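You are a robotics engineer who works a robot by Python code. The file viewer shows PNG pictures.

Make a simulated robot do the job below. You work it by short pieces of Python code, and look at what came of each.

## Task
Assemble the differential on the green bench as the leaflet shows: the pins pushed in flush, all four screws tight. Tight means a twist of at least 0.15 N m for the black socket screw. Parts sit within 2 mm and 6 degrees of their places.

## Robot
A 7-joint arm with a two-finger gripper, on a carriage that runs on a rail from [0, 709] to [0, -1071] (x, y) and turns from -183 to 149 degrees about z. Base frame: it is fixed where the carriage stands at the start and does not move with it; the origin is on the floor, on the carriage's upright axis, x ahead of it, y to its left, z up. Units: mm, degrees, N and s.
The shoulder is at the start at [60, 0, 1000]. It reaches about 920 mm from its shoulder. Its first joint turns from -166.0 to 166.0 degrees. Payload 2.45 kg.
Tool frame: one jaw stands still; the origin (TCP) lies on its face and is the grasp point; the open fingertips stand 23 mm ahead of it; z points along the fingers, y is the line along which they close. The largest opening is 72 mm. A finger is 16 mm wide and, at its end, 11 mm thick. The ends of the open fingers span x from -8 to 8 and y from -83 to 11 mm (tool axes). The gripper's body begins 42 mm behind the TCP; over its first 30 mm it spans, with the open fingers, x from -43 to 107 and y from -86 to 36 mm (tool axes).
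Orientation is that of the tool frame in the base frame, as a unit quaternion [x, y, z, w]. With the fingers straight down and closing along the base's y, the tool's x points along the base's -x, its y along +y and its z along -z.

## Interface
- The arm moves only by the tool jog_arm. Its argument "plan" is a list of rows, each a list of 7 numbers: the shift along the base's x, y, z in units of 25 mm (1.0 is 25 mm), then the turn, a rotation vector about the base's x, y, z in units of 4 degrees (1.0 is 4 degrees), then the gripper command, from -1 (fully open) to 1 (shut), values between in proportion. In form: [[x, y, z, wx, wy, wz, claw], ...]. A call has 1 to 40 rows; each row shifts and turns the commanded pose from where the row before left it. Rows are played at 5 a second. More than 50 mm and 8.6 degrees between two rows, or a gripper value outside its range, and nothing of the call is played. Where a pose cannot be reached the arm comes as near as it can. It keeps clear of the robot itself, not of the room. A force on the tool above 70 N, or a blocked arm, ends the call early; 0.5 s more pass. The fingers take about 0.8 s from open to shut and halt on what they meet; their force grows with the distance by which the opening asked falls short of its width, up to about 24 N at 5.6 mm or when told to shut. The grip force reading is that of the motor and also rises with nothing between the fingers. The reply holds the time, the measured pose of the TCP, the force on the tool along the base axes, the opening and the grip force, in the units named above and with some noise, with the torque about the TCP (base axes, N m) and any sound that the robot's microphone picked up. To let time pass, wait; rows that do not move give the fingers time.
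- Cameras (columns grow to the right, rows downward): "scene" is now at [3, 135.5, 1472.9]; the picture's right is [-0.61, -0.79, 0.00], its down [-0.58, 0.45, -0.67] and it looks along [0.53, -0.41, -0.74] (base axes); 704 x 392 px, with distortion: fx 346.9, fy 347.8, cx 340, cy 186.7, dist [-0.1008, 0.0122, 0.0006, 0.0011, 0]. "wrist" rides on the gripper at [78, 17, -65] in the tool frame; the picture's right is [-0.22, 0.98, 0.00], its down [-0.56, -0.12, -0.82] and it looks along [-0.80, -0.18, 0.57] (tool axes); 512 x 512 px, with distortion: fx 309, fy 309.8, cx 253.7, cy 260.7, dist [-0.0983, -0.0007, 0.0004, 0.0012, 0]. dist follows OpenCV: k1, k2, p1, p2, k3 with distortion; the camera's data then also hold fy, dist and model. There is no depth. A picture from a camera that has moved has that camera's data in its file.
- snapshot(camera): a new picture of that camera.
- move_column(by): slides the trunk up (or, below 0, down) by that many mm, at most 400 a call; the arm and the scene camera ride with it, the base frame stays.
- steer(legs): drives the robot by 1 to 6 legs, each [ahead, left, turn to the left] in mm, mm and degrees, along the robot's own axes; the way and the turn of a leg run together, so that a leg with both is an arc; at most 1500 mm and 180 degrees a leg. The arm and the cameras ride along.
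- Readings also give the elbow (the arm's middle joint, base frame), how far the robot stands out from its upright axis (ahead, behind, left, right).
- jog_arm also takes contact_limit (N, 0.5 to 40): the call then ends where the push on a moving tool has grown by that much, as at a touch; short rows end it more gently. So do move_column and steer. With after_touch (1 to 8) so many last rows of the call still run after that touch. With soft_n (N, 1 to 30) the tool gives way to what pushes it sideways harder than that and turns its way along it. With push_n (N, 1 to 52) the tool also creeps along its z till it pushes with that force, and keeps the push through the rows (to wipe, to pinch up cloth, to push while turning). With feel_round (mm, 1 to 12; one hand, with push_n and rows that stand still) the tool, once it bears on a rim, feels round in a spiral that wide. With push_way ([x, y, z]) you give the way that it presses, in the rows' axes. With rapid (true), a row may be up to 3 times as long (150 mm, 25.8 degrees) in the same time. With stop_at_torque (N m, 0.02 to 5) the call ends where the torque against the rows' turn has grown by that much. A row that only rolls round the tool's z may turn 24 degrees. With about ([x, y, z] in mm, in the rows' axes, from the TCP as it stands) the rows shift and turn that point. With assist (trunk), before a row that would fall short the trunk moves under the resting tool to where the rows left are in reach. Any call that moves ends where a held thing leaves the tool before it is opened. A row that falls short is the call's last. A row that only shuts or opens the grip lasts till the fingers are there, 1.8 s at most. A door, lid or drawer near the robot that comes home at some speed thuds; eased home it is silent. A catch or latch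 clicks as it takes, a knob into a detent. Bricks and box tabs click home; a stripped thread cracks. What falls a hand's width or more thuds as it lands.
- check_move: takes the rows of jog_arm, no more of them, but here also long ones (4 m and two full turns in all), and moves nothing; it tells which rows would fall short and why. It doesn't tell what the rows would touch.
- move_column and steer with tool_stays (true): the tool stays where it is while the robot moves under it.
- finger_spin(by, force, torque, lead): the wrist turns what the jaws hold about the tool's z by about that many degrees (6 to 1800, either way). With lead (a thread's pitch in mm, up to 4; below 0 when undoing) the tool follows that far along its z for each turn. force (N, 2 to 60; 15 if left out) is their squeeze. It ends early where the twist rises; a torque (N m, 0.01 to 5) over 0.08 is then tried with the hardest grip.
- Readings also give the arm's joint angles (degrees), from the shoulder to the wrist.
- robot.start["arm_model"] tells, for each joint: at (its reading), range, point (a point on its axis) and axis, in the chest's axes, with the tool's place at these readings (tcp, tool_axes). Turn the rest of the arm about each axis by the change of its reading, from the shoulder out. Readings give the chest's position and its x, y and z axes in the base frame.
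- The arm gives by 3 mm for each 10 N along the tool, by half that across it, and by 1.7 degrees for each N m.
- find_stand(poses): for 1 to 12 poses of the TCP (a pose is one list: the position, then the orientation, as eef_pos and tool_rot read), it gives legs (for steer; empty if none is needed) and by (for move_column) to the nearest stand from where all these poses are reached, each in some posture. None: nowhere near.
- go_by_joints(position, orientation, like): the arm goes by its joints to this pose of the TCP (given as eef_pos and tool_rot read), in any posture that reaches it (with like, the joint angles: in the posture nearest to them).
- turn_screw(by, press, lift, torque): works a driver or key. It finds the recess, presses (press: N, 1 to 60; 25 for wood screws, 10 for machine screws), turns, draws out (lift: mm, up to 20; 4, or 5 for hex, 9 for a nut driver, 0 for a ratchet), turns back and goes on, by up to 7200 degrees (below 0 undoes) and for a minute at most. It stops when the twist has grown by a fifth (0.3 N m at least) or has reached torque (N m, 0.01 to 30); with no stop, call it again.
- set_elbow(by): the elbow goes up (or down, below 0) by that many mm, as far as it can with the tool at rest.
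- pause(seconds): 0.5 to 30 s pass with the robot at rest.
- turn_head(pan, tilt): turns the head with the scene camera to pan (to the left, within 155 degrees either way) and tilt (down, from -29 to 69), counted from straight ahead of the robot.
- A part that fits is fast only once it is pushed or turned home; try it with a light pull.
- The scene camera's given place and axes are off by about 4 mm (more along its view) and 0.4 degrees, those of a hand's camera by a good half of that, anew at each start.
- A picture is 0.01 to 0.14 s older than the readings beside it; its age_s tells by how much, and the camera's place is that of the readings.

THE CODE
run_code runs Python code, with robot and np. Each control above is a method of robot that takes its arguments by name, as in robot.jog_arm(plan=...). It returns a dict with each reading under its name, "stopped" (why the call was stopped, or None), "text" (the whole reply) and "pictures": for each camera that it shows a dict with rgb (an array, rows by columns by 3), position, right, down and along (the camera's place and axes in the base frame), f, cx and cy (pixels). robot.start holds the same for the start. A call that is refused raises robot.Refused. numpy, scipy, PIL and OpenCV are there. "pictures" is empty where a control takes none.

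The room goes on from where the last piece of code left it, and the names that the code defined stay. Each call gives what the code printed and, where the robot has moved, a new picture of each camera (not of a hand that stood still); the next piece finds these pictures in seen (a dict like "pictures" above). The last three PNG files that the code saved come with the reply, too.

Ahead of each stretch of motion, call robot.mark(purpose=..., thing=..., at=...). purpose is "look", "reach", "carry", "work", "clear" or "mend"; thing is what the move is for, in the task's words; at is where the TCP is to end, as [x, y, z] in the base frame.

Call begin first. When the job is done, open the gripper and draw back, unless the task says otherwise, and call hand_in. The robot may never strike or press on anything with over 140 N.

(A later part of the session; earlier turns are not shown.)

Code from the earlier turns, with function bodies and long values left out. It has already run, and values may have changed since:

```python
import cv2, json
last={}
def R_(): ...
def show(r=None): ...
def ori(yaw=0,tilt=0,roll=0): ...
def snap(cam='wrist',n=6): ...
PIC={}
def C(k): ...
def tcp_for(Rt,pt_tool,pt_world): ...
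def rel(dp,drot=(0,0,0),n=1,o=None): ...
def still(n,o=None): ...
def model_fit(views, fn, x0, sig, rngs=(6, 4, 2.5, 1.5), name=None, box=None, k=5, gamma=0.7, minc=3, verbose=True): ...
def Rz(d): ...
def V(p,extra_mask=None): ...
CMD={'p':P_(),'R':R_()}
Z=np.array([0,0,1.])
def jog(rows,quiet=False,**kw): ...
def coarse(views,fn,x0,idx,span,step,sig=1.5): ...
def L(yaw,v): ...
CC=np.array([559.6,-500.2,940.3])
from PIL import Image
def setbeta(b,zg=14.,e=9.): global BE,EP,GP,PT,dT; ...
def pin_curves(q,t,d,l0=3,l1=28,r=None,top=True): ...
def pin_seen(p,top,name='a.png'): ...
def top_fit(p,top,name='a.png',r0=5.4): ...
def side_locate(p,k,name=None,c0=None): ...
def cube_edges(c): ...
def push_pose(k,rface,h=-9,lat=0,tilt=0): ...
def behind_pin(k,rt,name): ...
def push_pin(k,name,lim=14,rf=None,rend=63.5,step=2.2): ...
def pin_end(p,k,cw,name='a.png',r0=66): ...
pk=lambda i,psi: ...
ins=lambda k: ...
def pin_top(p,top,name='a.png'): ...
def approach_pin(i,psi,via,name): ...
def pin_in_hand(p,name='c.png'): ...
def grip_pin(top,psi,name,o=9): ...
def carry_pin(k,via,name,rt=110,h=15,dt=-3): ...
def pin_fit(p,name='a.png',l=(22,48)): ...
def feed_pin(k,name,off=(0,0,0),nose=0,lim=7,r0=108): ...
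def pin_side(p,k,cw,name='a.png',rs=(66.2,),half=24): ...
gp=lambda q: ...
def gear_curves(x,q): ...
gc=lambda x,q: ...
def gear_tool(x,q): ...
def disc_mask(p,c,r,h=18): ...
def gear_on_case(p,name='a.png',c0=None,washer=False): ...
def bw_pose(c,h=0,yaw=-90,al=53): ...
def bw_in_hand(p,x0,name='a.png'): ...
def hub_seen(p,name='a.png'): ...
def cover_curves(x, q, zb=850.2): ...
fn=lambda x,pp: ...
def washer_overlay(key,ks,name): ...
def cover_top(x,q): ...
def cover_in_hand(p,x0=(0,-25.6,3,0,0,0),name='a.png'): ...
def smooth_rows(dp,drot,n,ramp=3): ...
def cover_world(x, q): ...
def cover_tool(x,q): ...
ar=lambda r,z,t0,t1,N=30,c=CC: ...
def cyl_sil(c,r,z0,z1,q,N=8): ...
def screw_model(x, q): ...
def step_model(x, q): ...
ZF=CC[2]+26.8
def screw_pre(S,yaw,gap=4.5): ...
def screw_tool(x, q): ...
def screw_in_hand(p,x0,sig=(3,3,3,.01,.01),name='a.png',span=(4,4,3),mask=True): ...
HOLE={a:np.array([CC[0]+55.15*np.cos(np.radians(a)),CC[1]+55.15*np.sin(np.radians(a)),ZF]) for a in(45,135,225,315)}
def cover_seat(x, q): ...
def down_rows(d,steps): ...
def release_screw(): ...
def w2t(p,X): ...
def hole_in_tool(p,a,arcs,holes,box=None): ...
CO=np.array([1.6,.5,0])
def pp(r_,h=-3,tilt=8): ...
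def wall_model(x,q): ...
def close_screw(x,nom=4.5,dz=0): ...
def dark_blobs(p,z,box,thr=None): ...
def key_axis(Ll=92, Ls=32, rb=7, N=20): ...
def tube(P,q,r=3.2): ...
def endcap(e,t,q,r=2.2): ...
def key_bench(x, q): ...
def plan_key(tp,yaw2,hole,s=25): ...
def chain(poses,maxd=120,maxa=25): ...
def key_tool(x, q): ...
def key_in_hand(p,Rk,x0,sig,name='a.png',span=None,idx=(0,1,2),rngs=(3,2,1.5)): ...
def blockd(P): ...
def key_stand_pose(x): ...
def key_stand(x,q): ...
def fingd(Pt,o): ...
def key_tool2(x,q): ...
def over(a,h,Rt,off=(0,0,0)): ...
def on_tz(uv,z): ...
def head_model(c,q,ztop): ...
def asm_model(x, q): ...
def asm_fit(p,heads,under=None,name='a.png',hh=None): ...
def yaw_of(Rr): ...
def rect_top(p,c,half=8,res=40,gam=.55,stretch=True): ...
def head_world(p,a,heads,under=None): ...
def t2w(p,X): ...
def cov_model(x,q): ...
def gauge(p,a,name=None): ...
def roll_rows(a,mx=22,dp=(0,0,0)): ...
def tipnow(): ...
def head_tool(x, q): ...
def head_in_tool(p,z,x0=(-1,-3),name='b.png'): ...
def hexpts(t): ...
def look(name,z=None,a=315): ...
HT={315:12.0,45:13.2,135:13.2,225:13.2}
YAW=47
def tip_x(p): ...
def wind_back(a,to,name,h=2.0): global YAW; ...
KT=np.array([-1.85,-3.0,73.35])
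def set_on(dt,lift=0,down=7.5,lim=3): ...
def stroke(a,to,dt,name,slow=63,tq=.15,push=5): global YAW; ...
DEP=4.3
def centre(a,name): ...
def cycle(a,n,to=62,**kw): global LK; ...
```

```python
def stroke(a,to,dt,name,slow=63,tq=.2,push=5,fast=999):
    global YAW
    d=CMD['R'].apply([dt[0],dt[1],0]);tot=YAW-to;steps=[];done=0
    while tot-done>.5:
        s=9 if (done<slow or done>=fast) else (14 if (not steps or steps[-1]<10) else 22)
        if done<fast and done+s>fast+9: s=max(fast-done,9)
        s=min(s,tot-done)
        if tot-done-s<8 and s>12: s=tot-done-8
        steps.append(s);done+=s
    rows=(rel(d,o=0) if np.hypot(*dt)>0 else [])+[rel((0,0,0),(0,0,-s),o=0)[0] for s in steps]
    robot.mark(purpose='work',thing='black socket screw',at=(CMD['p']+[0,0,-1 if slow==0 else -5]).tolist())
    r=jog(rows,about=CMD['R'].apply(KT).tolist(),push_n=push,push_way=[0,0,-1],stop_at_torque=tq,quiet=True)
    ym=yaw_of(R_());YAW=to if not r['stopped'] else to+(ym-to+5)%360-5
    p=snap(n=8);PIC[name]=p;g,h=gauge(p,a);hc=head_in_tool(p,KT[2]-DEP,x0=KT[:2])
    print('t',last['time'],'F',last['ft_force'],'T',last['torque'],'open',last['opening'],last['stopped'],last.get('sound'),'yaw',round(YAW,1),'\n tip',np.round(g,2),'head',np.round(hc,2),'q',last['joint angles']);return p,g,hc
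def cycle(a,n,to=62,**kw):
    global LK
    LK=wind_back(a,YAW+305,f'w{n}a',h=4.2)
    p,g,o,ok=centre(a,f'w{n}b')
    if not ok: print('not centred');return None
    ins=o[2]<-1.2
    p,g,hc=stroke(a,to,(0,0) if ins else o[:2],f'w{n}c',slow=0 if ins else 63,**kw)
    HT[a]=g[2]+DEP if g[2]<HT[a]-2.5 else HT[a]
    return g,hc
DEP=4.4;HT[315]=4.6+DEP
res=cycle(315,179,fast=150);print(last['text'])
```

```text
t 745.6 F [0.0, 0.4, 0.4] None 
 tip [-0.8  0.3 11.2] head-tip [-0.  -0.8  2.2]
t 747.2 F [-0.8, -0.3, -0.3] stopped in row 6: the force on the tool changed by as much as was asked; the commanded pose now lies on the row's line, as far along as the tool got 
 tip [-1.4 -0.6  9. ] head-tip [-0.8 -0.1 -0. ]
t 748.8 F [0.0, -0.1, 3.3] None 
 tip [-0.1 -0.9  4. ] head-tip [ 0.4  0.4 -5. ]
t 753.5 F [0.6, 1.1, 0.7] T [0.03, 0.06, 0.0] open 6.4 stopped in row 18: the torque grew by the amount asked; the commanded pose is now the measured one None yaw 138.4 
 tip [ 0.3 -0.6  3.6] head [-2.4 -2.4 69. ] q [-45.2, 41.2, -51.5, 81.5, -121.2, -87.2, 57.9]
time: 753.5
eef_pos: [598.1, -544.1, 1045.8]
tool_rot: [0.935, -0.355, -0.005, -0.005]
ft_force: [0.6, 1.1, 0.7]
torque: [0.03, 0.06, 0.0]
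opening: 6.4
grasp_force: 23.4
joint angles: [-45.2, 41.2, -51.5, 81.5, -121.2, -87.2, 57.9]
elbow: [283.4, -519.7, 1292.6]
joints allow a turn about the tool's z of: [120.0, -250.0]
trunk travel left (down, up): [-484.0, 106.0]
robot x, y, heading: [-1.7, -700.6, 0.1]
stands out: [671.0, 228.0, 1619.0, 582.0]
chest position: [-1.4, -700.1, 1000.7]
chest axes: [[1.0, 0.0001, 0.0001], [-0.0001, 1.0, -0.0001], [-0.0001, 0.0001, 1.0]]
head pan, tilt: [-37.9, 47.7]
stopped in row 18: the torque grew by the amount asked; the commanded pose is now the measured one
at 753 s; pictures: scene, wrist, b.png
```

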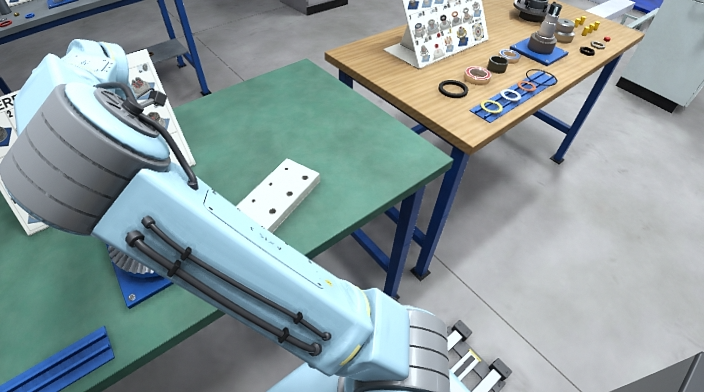

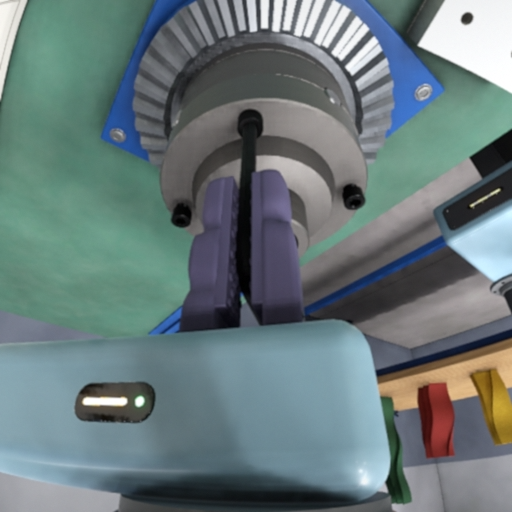

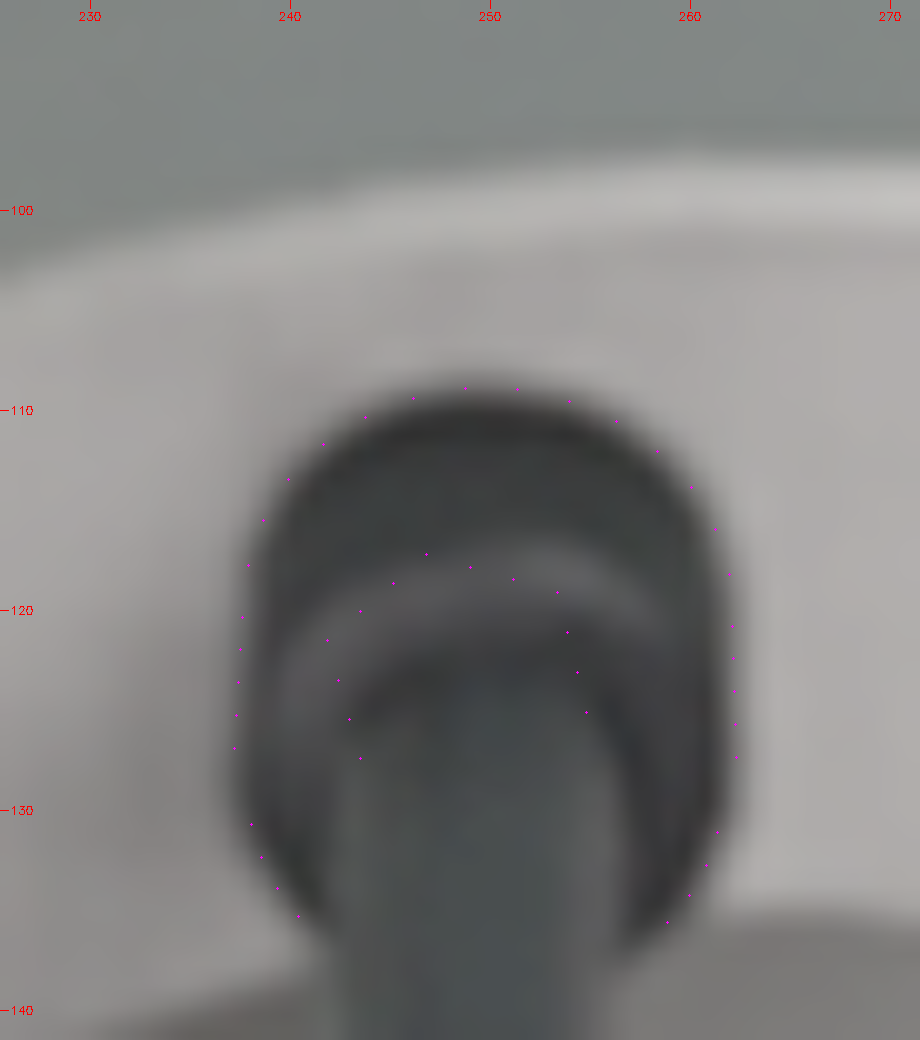

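```python
def twist_check(deg=2.):
    global YAW
    robot.mark(purpose='work',thing='black socket screw',at=CMD['p'].tolist())
    r=jog(rel((0,0,0),(0,0,-deg),n=2,o=0)+still(1,0),about=CMD['R'].apply(KT).tolist(),quiet=True);YAW-=deg
    Ts=[];
    for i in range(3):
        F=np.array(r['ft_force']);T=np.array(r['torque']);Ts.append((T-np.cross(R_().apply(KT)/1000,F))[2])
        if i<2: r=jog(still(1,0),quiet=True)
    print('twist at the screw',np.round(Ts,3),'open',last['opening'],'gf',last['grasp_force'],'F',last['ft_force'],'yaw',yaw_of(R_()),last.get('sound'));return np.mean(Ts)
twist_check()
```

```text
twist at the screw [0.1 0.1 0.1] open 6.4 gf 23.4 F [0.3, 0.0, -0.4] yaw -223.4332772210457 None
at 755 s; pictures: scene, wrist
```

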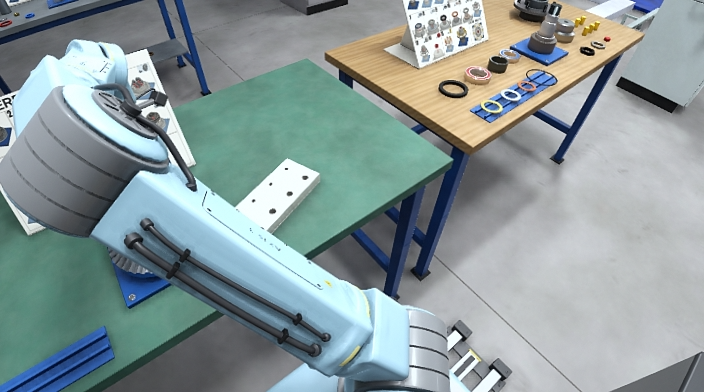

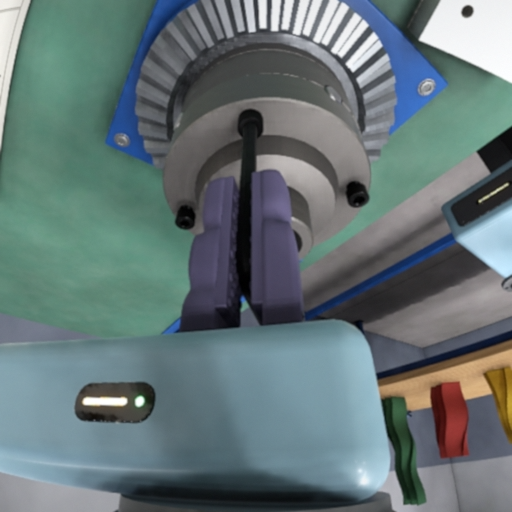

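```python
def twist_check(deg=2.):
    global YAW
    robot.mark(purpose='work',thing='black socket screw',at=CMD['p'].tolist())
    r=jog(rel((0,0,0),(0,0,-deg),n=2,o=0)+still(1,0),about=CMD['R'].apply(KT).tolist(),quiet=True);YAW-=deg
    Ts=[]
    for i in range(2):
        F=np.array(r['ft_force']);T=np.array(r['torque']);Ts.append(round(float((T-np.cross(R_().apply(KT)/1000,F))[2]),3))
        if i<1: r=jog(still(1,0),quiet=True)
    print('twist at the screw',Ts,'open',last['opening'],'gf',last['grasp_force'],'F',last['ft_force'],'yaw',round(yaw_of(R_())%360,1),last.get('sound'));return np.mean(Ts)
print(last['torque'])
twist_check(3)
```

```text
[-0.1, -0.09, 0.08]
twist at the screw [0.179, 0.211] open 6.6 gf 24.3 F [-2.3, 2.6, 0.3] yaw 133.5 None
at 756 s; pictures: scene, wrist
```

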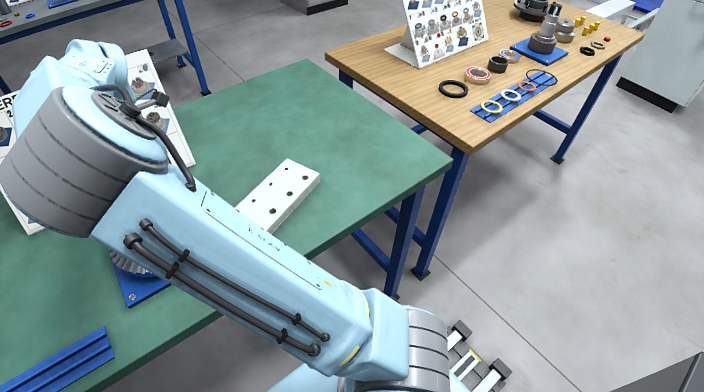

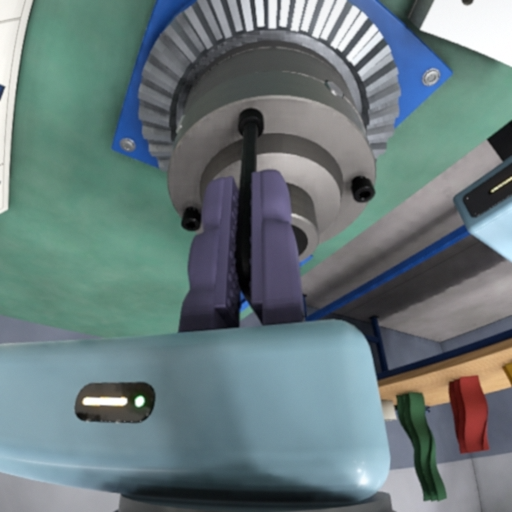

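```python
def socket_view(k,a,res=24):
    p=PIC[k];q=C(p);up=Z
    _,h=gauge(p,a);c=h+[0,0,13.2]
    def fn(x,q_):
        s,f=head_model(x,q_,c[2]);return s+[(f(5.9,c[2],100,260,16),0),(f(6.25,c[2]-8,-80,-45,4),0),(f(6.25,c[2]-8,45,80,4),0)]
    qq=V(p);x=coarse([qq],fn,c[:2],[0,1],(2,2),.25,sig=1.);x=model_fit([qq],fn,x,[1,1],rngs=(2,1.5),verbose=False)
    c2=np.r_[x,c[2]];t=cv2.cvtColor(rect_top(p,c2,half=7,res=res,gam=.6),cv2.COLOR_GRAY2RGB);n=t.shape[0]//2
    cv2.putText(t,f'{k} {a} {np.round(x-h[:2],1)}',(5,14),0,.45,(255,0,0),1)
    v=q['position'][:2]-c[:2];v/=np.linalg.norm(v);cv2.circle(t,(int(n+v[0]*(n-8)),int(n-v[1]*(n-8))),4,(255,0,0),-1)
    for an in range(0,360,10):
        r0=4.6*res;r1=(5.3 if an%30==0 else 4.9)*res;cs_,sn=np.cos(np.radians(an)),np.sin(np.radians(an))
        cv2.line(t,(int(n+r0*cs_),int(n-r0*sn)),(int(n+r1*cs_),int(n-r1*sn)),(255,255,0) if an%90 else (255,0,0),1)
    return t
items=[('w177',135),('w178c',135),('w174',225),('w177',225),('w169',45),('w175',45),('w165',45),('w164',45),('w164',135),('w165',135),('w173',225),('w178c',225)]
ts=[socket_view(k,a) for k,a in items]
Image.fromarray(np.vstack([np.hstack(ts[i:i+4]) for i in(0,4,8)])).save('a.png')
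```

```text
at 756 s; pictures: a.png
```

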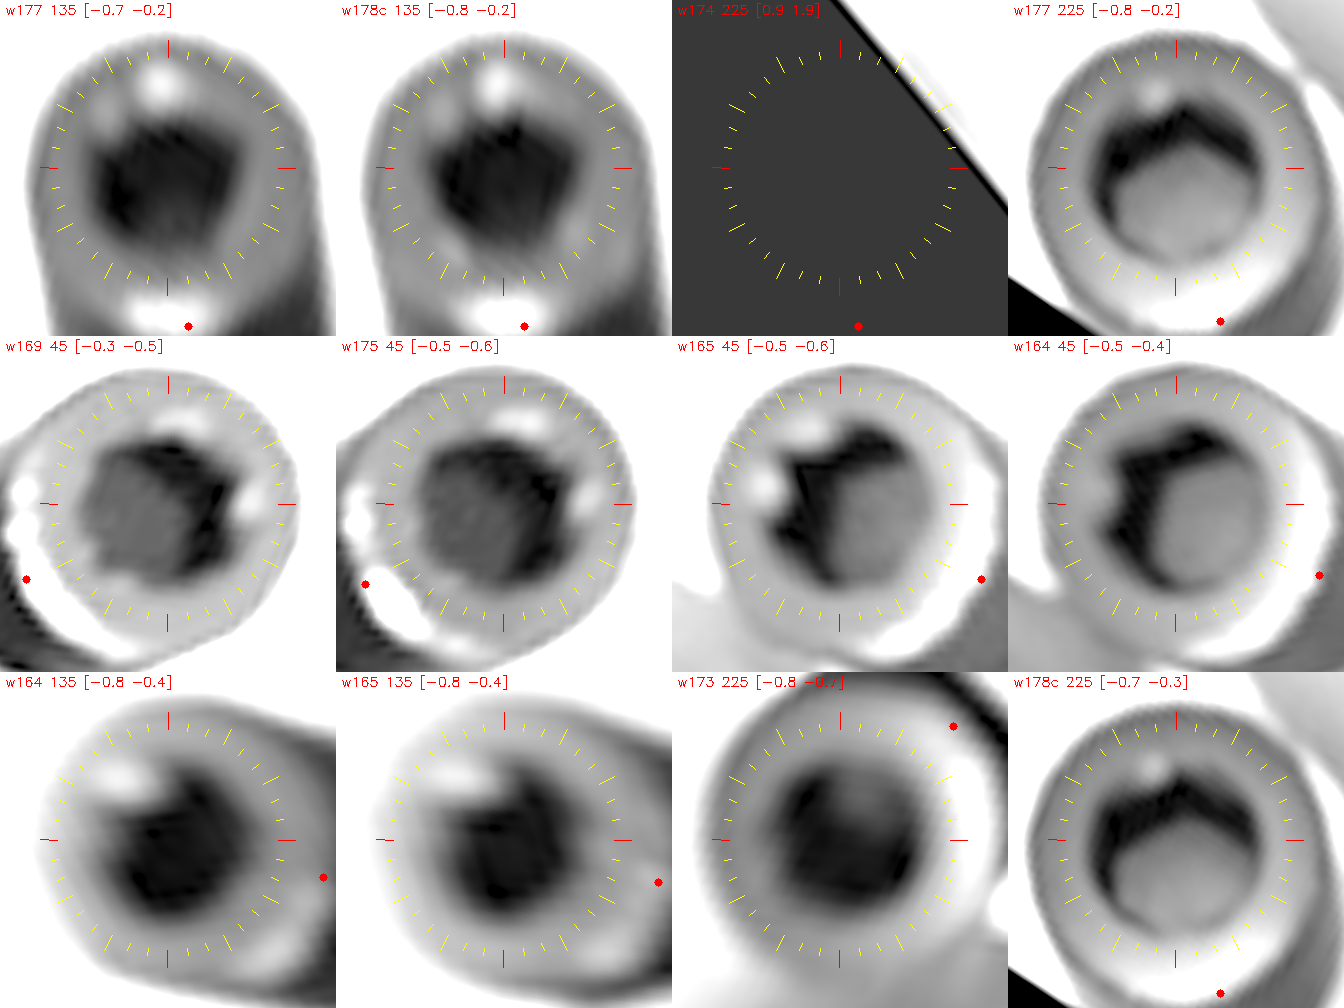

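```python
HEX={135:13.,45:21.,225:28.}
SO=np.array([-.6,-.4,0])
def next_screw(a_from,a,yaw,name,over_hub,relax=8):
    global YAW,LK
    robot.mark(purpose='clear',thing='black socket screw',at=(CMD['p']+[0,0,10]).tolist())
    jog(rel((0,0,0),(0,0,relax),n=2,o=0)+rel((0,0,4),o=0)+rel((0,0,6),o=0),about=CMD['R'].apply(KT).tolist(),quiet=True);YAW+=relax
    p=snap(n=6);g,h=gauge(p,a_from);print('lifted',np.round(g,1),'open',last['opening'],'gf',last['grasp_force'],'tip y',end=' ')
    t0=HOLE[a_from]+g;t1=HOLE[a]+SO+[0,0,HT[a]+3.5];top=49 if over_hub else 24
    v=t1-t0;tot=yaw-YAW;n=max(int(np.ceil(abs(tot)/8.3)),12)
    S=np.linspace(0,1,n+1);rows=[]
    sm=lambda s:s*s*(3-2*s)
    pos=lambda s:t0+np.r_[v[:2]*sm(np.clip((s-.12)/.76,0,1)),0]+[0,0,(top-g[2])*sm(min(s/.3,1))-(top-HT[a]-3.5)*sm(max((s-.7)/.3,0))]
    P=np.array([pos(s) for s in S]);rr=np.hypot(*(P[:,:2]-CC[:2]).T);hh=P[:,2]-ZF
    clr=min(np.hypot(np.maximum(rr-25.8-3.5,0),np.maximum(hh-39.6,0)).min(),np.hypot(np.maximum(rr-46-3.5,0),np.maximum(hh-15,0)).min());print('clearance',round(clr,1),'rows',n)
    assert clr>3.5
    dr=np.degrees((ori(yaw_of(CMD['R']))*CMD['R'].inv()).as_rotvec())
    for i in range(n): rows+=rel(P[i+1]-P[i],np.array([0,0,tot/n])+(Rz(tot*i/n).apply(dr)/4 if i<4 else 0),o=0)
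    robot.mark(purpose='carry',thing='hex key',at=tcp_for(ori(yaw),KT,t1+CO).tolist())
    r=jog(rows,about=CMD['R'].apply(KT).tolist(),quiet=True);YAW=yaw
    LK=look(name,a=a);show(last);return LK
YAW=133.5
p,g,o=next_screw(315,135,380,'w180',True)
```

```text
lifted [-0.  -1.8 13.4] open 6.1 gf 23.8 tip y clearance 6.0 rows 29
t 763.3 F [0.6, 0.0, -0.1] None 
 tip [-0.9  1.6 17.7] head-tip [ 0.4 -1.9  4.5]
t 763.3 pos [519.1, -457.3, 1057.9] z [-0.002, 0.002, -1.0] y [-0.335, 0.942, 0.002] F [0.6, 0.0, -0.1] T [0.02, 0.0, 0.02] open 6.1 gf 23.6 stop None
   q [-31.5, 26.0, -5.5, 90.5, -156.1, -75.1, -153.3] elbow [243.5, -588.7, 1347.5] sound None
at 763 s; pictures: scene, wrist, b.png
```

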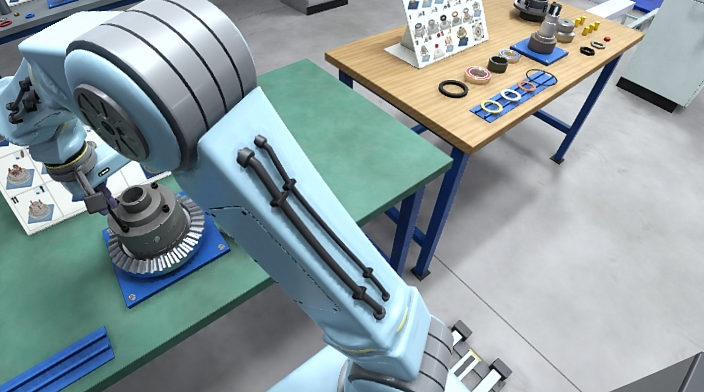

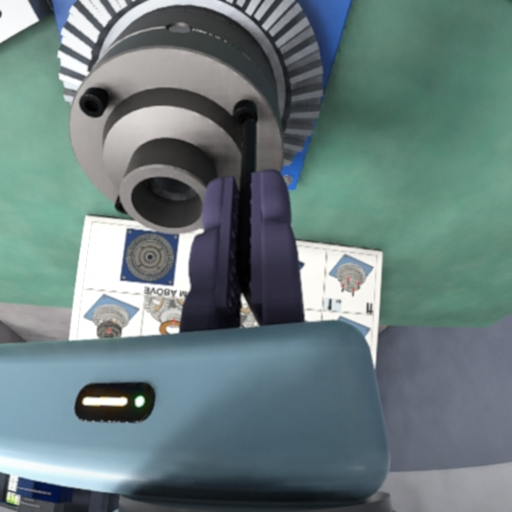

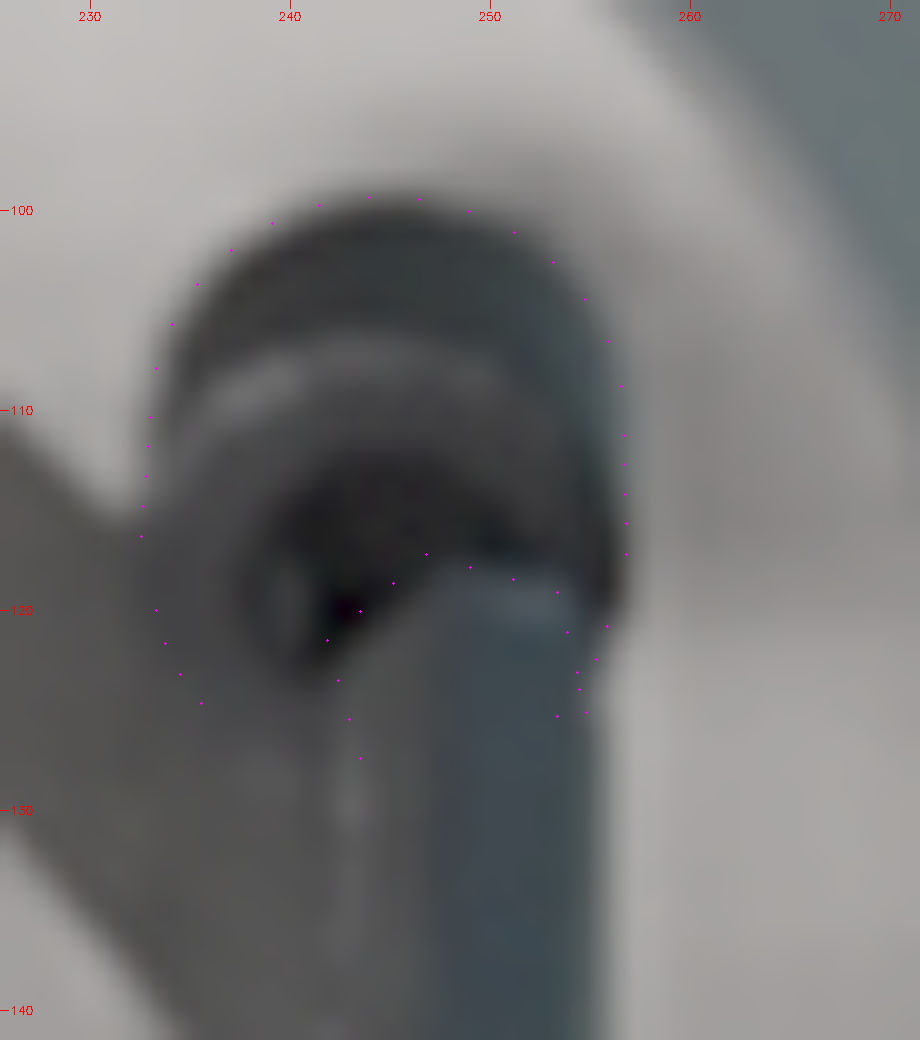

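```python
KT=np.array([-2.0,-2.65,73.35]);o=np.array([.65,-2.25,4.5]);LK=(p,g,o)
p,g,o,ok=centre(135,'w181b')
if ok:
    ins=o[2]<-1.2
    p,g,hc=stroke(135,75,(0,0) if ins else o[:2],'w181c',slow=0 if ins else 63)
```

```text
t 765.0 F [0.0, 0.3, 0.4] stopped in row 6: the force on the tool changed by as much as was asked; the commanded pose now lies on the row's line, as far along as the tool got 
 tip [ 0.1 -0.7 14.3] head-tip [0.6 0.7 1.1]
t 766.6 F [-0.8, -0.3, -0.1] stopped in row 5: the force on the tool changed by as much as was asked; the commanded pose now lies on the row's line, as far along as the tool got 
 tip [-0.9 -0.2 14.3] head-tip [-0.1 -0.2  1.1]
t 772.0 F [-0.7, 1.2, -0.7] T [0.04, 0.01, -0.02] open 6.1 None None yaw 75 
 tip [-0.6 -1.2 10.4] head [-1.7 -2.1 69. ] q [-66.1, 39.8, -63.8, 91.7, -117.6, -86.4, 126.3]
at 772 s; pictures: scene, wrist, b.png
```

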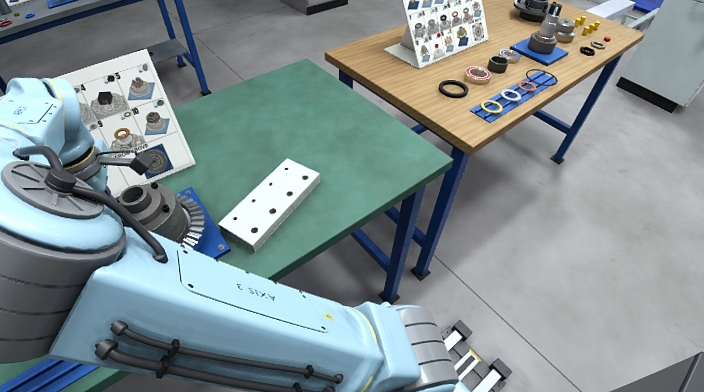

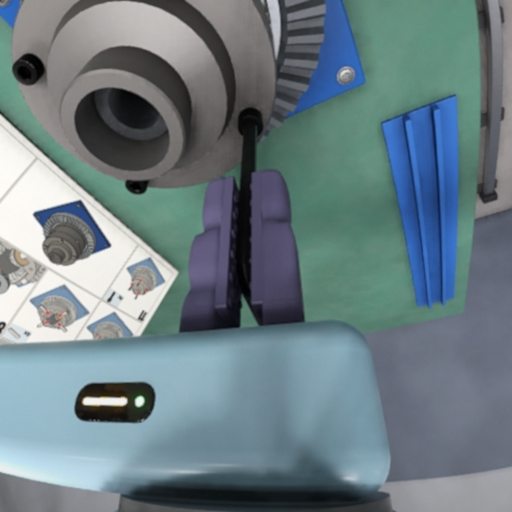

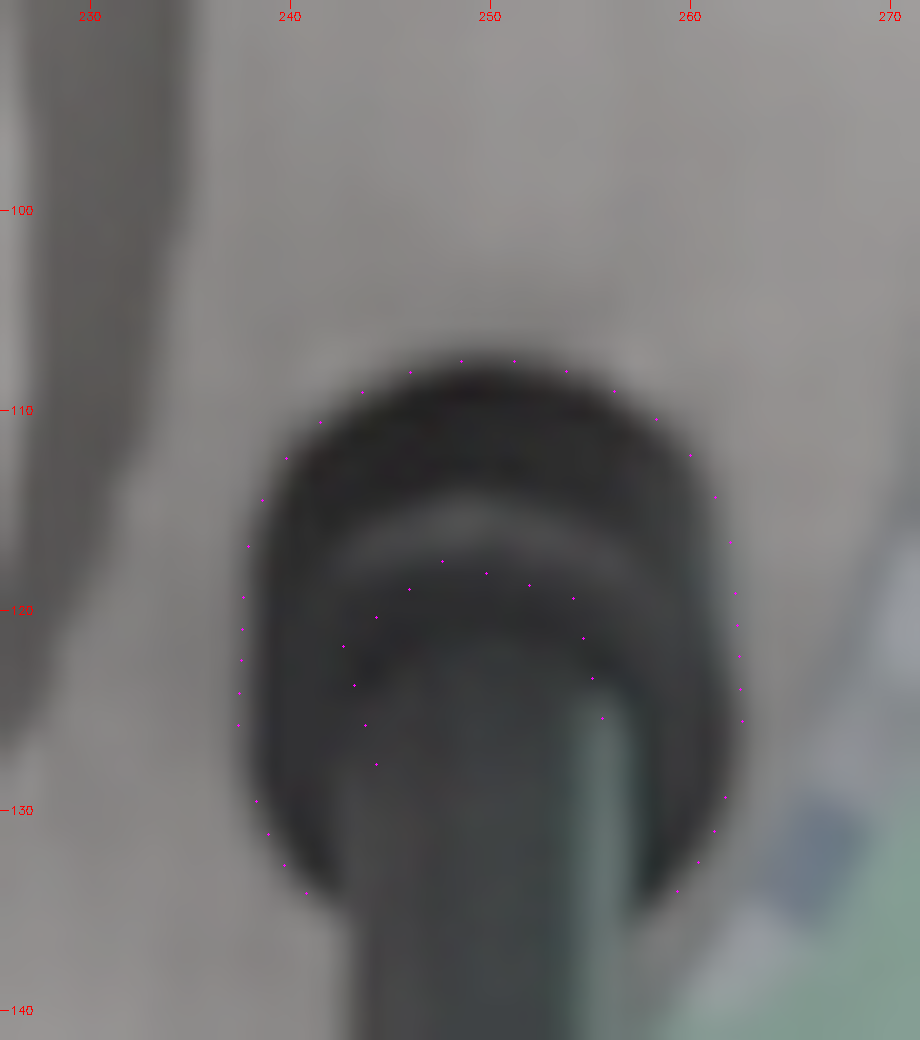

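```python
DEP=4.6
def cycle(a,n,to=72,**kw):
    global LK
    LK=wind_back(a,YAW+305,f'w{n}a',h=3.8)
    p,g,o,ok=centre(a,f'w{n}b')
    if not ok: print('not centred');return None
    ins=o[2]<-1.2
    if not ins: HT[a]=g[2]
    h0=HT[a];tot=YAW-to
    p,g,hc=stroke(a,to,(0,0) if ins else o[:2],f'w{n}c',slow=0 if ins else 45,**kw)
    seated=g[2]<h0-2.5
    if seated:
        HT[a]=g[2]+DEP-(0 if last['ft_force'][2]>1.5 or last['stopped'] else .5);KT[:2]=.5*KT[:2]+.5*(hc[:2]+[-.15,-.1])
    print(' => head height',round(HT[a],1),'seated',seated,'KT',np.round(KT,2).tolist())
    return seated
HT[135]=14.2;KT[:2]=(-1.95,-2.4)
for n in(182,183):
    if not cycle(135,n) or last['stopped']: break
```

```text
t 776.1 F [0.6, -0.4, 0.2] None 
 tip [-1.1 -0.2 19. ] head-tip [0.5 0.  4.8]
t 778.1 F [-0.6, -0.8, -0.6] stopped in row 8: the force on the tool changed by as much as was asked; the commanded pose now lies on the row's line, as far along as the tool got 
 tip [-1.5 -1.8 13.5] head-tip [-0.3  1.3 -0.7]
t 779.7 F [0.1, -0.5, 0.3] stopped in row 5: the force on the tool changed by as much as was asked; the commanded pose now lies on the row's line, as far along as the tool got 
 tip [-1.3 -0.7 13.3] head-tip [ 0.3  0.2 -0.8]
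t 785.0 F [-0.6, 0.4, 5.2] T [-0.02, -0.01, 0.0] open 6.1 None None yaw 72 
 tip [-0.9 -0.7  7.3] head [-2.1 -2.5 68.8] q [-66.4, 39.9, -63.8, 92.3, -118.0, -85.1, 128.8]
 => head height 11.9 seated True KT [-2.09, -2.49, 73.35]
t 789.3 F [0.1, 0.4, -0.8] None 
 tip [-1.1 -0.2 15.9] head-tip [-0.2 -0.1  4. ]
t 791.6 F [0.6, -0.1, 0.0] stopped in row 8: the force on the tool changed by as much as was asked; the commanded pose now lies on the row's line, as far along as the tool got 
 tip [-1.1 -0.1  7.7] head-tip [-0.1 -0.2 -4.2]
t 796.3 F [1.3, -0.2, 4.7] T [0.01, -0.05, -0.02] open 6.1 None None yaw 72 
 tip [-0.8 -0.4  6.2] head [-2.  -2.6 68.8] q [-66.1, 39.7, -63.2, 92.3, -118.4, -84.9, 128.8]
 => head height 10.9 seated True KT [-2.14, -2.58, 73.35]
at 796 s; pictures: scene, wrist, b.png
```

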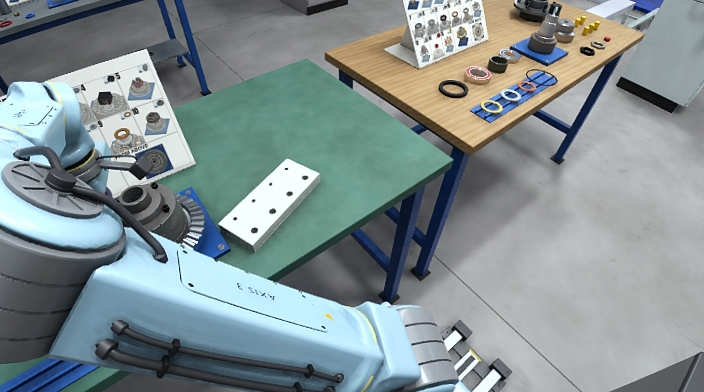

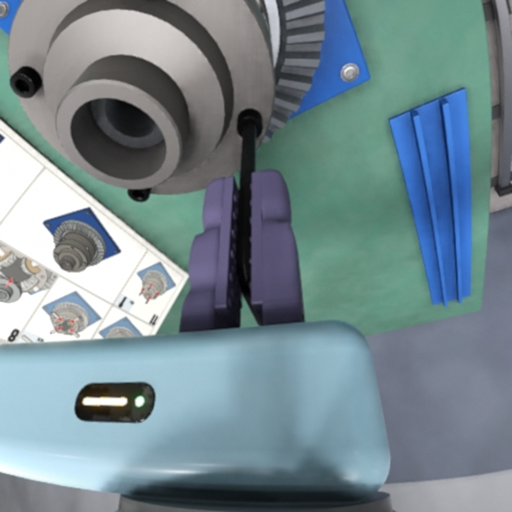

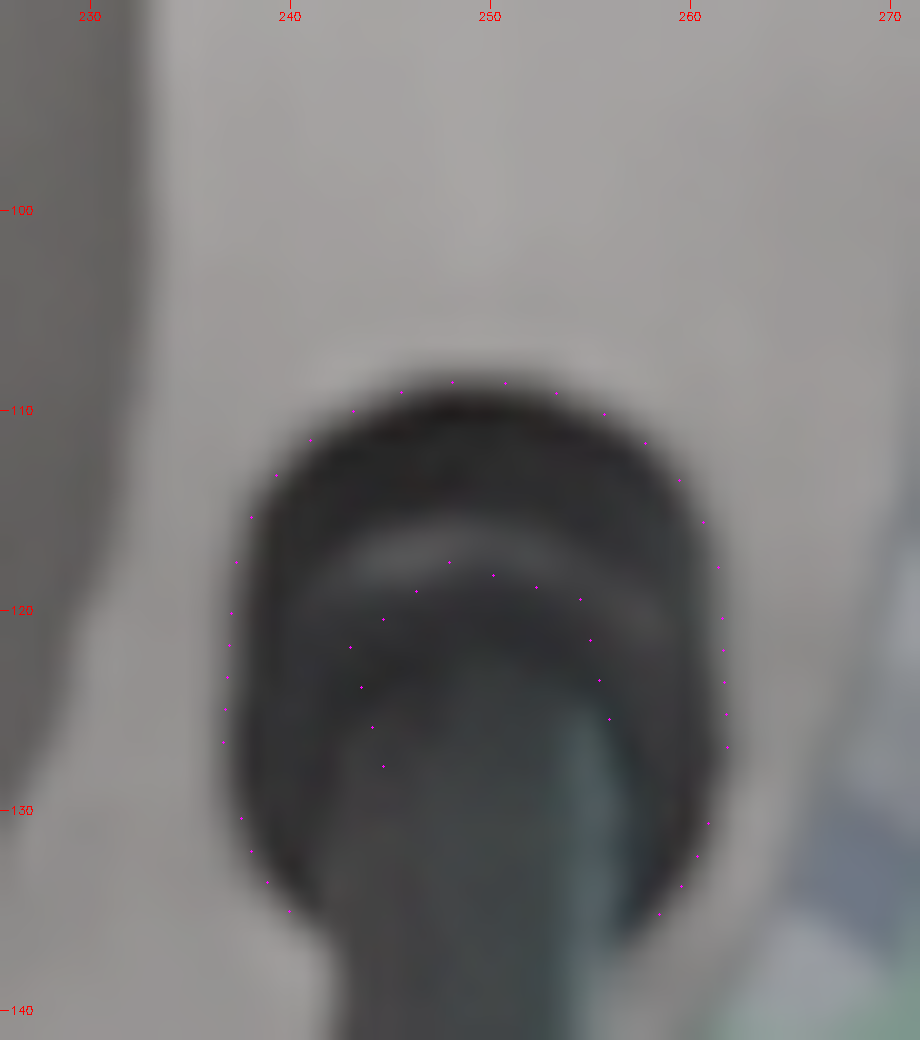

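```python
NP=[184]
def run_down(a,maxc=3,to=72):
    for i in range(maxc):
        rem=(HT[a]-DEP-3.55)/1.25*360;fast=999 if rem>YAW+305-to+50 else max(rem-75,0)
        print('-- to go',round(rem),'deg')
        s=cycle(a,NP[0],to=to,fast=fast);NP[0]+=1
        if not s or last['stopped']: return s
    return s
run_down(135,3)
```

```text
-- to go 778 deg
t 800.6 F [0.5, 1.1, 0.1] None 
 tip [-1.  -0.7 14.9] head-tip [-0.3  0.3  4. ]
t 802.1 F [-0.8, -0.4, 0.9] stopped in row 5: the force on the tool changed by as much as was asked; the commanded pose now lies on the row's line, as far along as the tool got 
 tip [-2.1  0.6 11.5] head-tip [-0.8 -1.2  0.6]
t 803.7 F [0.2, -0.7, 0.2] stopped in row 5: the force on the tool changed by as much as was asked; the commanded pose now lies on the row's line, as far along as the tool got 
 tip [-0.9 -1.6 11.6] head-tip [-0.4  1.4  0.7]
t 805.5 F [-0.7, -0.1, 0.9] stopped in row 7: the force on the tool changed by as much as was asked; the commanded pose now lies on the row's line, as far along as the tool got 
 tip [ 0.3  0.6 11.3] head-tip [ 1.5 -0.6  0.5]
not centred
at 806 s; pictures: scene, wrist, b.png
```

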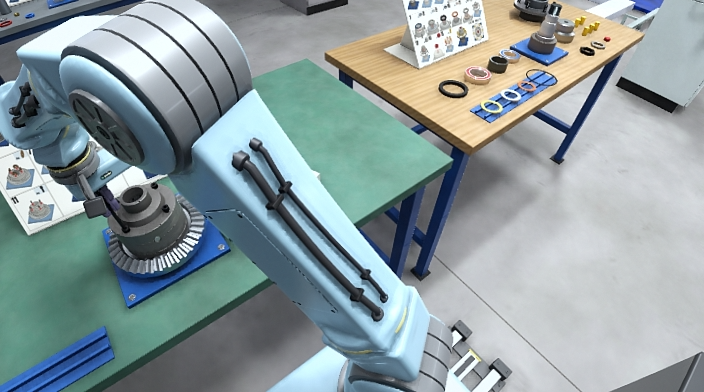

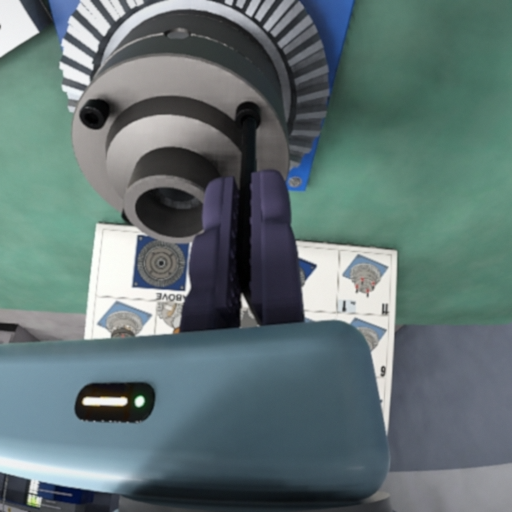

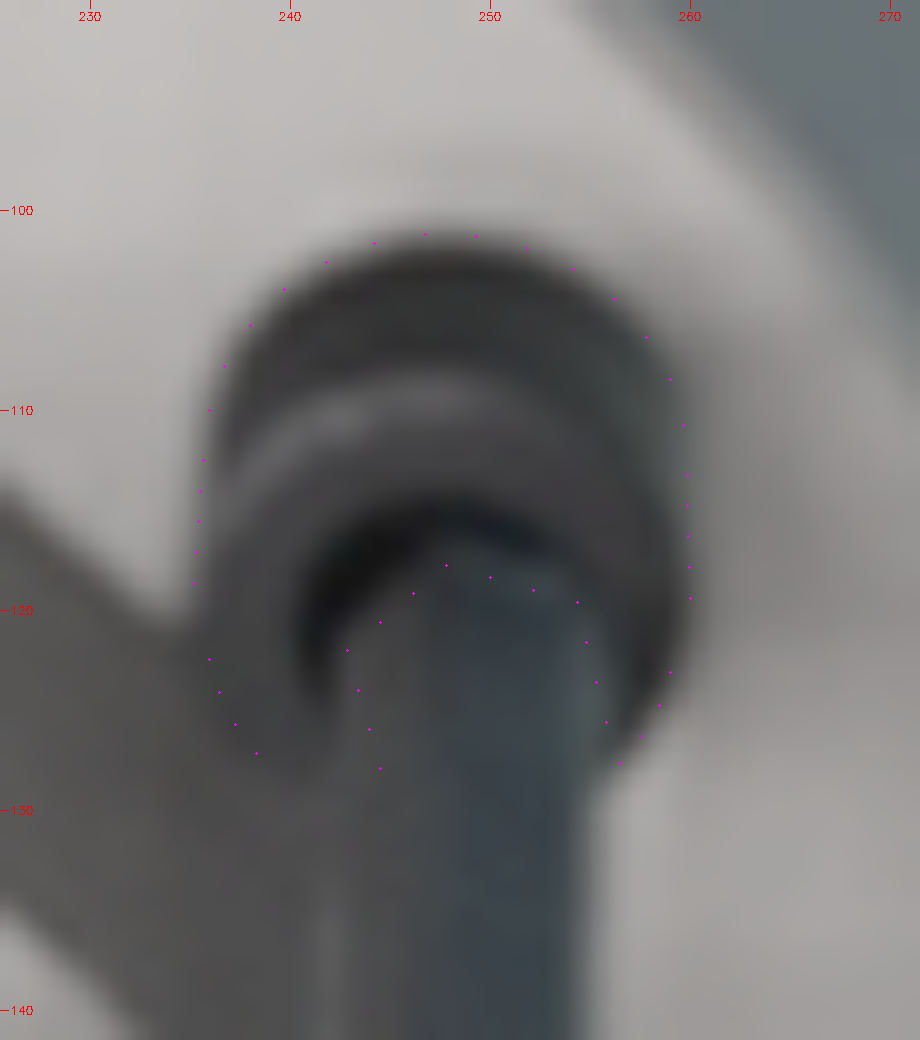

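```python
def centre(a,name,sb=.5,tries=5):
    p,g,o=LK;var=sb**2;R_n=.55**2
    for i in range(tries):
        K=var/(var+R_n);var=var*(1-K)+.02
        hover=o[2]>1.2
        r=set_on(K*o[:2],lift=0 if hover else 2.0,down=7.5+max(0,round((o[2]-1.5)/1.5))*1.5 if hover else 9)
        p,g,o=look(name,a=a)
        if o[2]<-1.5 or np.hypot(*o[:2])<.75: return p,g,o,True
    return p,g,o,False
def finish_cycle(a,n,to=72,sb=.5,slow=45,**kw):
    p,g,o,ok=centre(a,f'w{n}b',sb)
    if not ok: print('not centred');return None
    ins=o[2]<-1.5
    h0=HT[a] if ins else g[2]
    p,g,hc=stroke(a,to,(0,0) if ins else .5*o[:2],f'w{n}c',slow=0 if ins else slow,**kw)
    seated=g[2]<h0-2.5
    if seated:
        HT[a]=g[2]+DEP-(0 if last['ft_force'][2]>1.5 or last['stopped'] else .5);KT[:2]=.5*KT[:2]+.5*(hc[:2]+[-.15,-.1])
    print(' => head height',round(HT[a],1),'seated',seated,'KT',np.round(KT,2).tolist())
    return seated
def cycle(a,n,to=72,**kw):
    global LK
    LK=wind_back(a,YAW+305,f'w{n}a',h=3.0);return finish_cycle(a,n,to,**kw)
DEP=4.8;HT[135]=11.2;KT[:2]=(-1.9,-2.7)
LK=(p,g,np.array([1.35,-1.0,.3]))
finish_cycle(135,185,sb=.55)
```

```text
t 807.2 F [0.4, 0.1, -0.2] stopped in row 6: the force on the tool changed by as much as was asked; the commanded pose now lies on the row's line, as far along as the tool got 
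 tip [-1.  -0.3 10.9] head-tip [ 0.   0.1 -0.2]
t 812.4 F [-1.2, -0.4, 5.1] T [-0.07, 0.12, 0.0] open 6.1 None None yaw 72 
 tip [-0.3 -0.7  5.2] head [-1.9 -2.2 68.5] q [-66.7, 40.7, -64.8, 92.4, -116.5, -85.8, 128.0]
 => head height 10.0 seated True KT [-1.99, -2.5, 73.35]
at 812 s; pictures: scene, wrist, b.png
```

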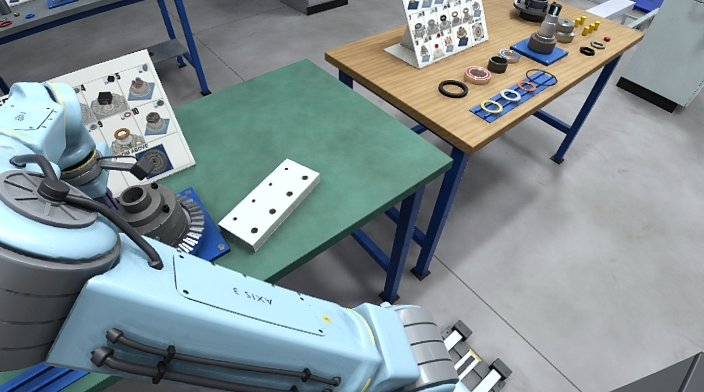

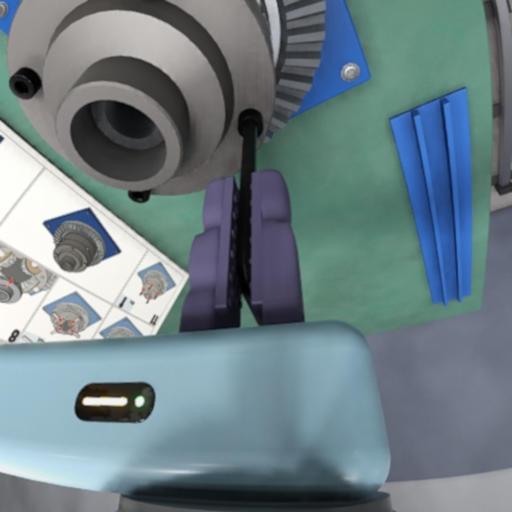

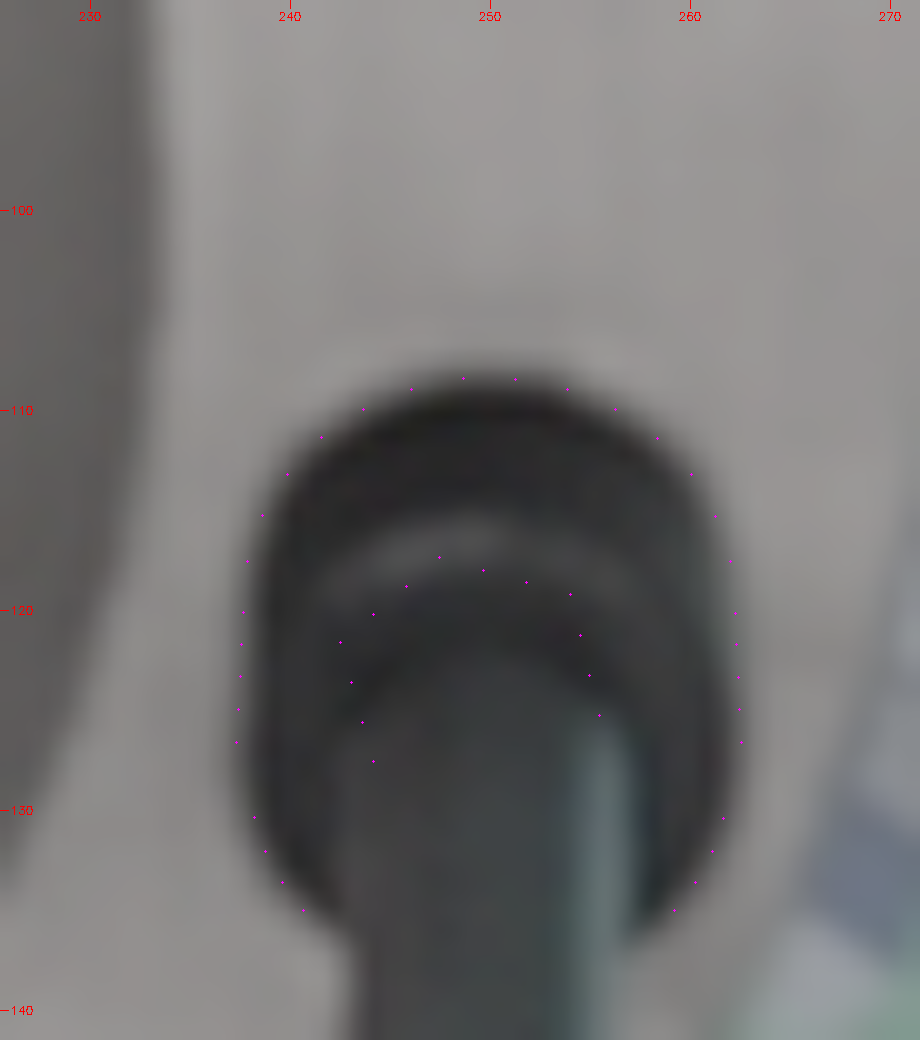

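```python
NP=[186];run_down(135,2)
```

```text
-- to go 475 deg
t 816.8 F [0.3, 0.8, -0.3] None 
 tip [-1.3  0.1 13. ] head-tip [-0.1 -0.5  3. ]
t 818.4 F [-0.2, 0.5, -0.5] stopped in row 6: the force on the tool changed by as much as was asked; the commanded pose now lies on the row's line, as far along as the tool got 
 tip [-1.1 -0.6 10.1] head-tip [-0.2  0.2  0.1]
t 823.9 F [0.3, 0.5, 0.1] T [0.02, 0.03, 0.04] open 6.6 stopped in row 19: the torque grew by the amount asked; the commanded pose is now the measured one None yaw 77.2 
 tip [-0.3  0.   4.1] head [-1.3 -2.2 68.5] q [-66.0, 40.1, -63.1, 92.1, -118.2, -85.2, 123.4]
 => head height 8.9 seated True KT [-1.71, -2.39, 73.35]
at 824 s; pictures: scene, wrist, b.png
```

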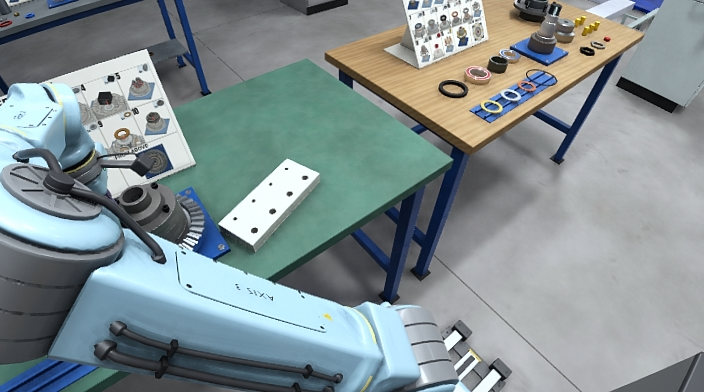

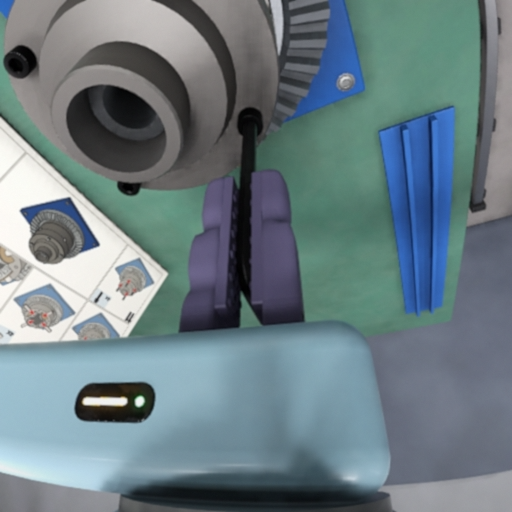

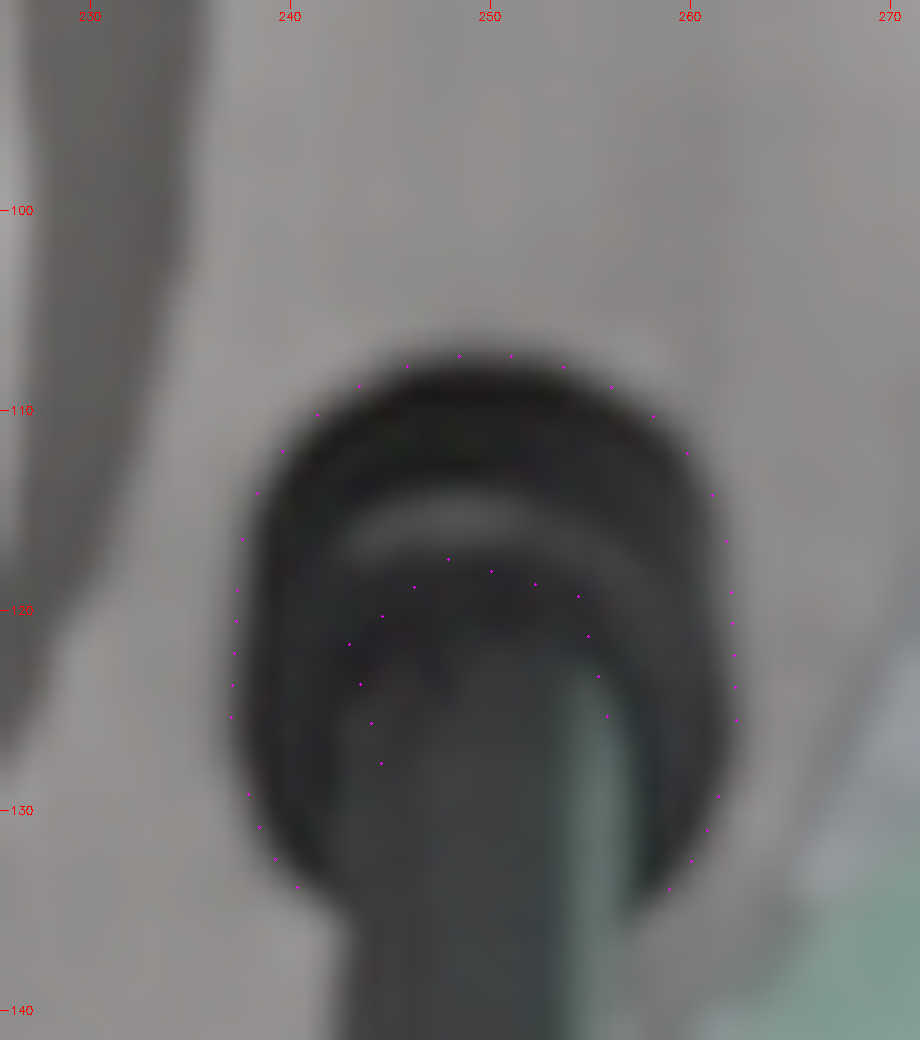

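```python
T=twist_check(5)
if T<.18: T=twist_check(3)
p=snap(n=8);print(gauge(p,135)[0])
```

```text
twist at the screw [0.271, 0.223] open 6.7 gf 24.1 F [3.3, 4.4, 0.1] yaw 72.9 None
[-0.6 -0.5  4.2]
at 825 s; pictures: scene, wrist
```

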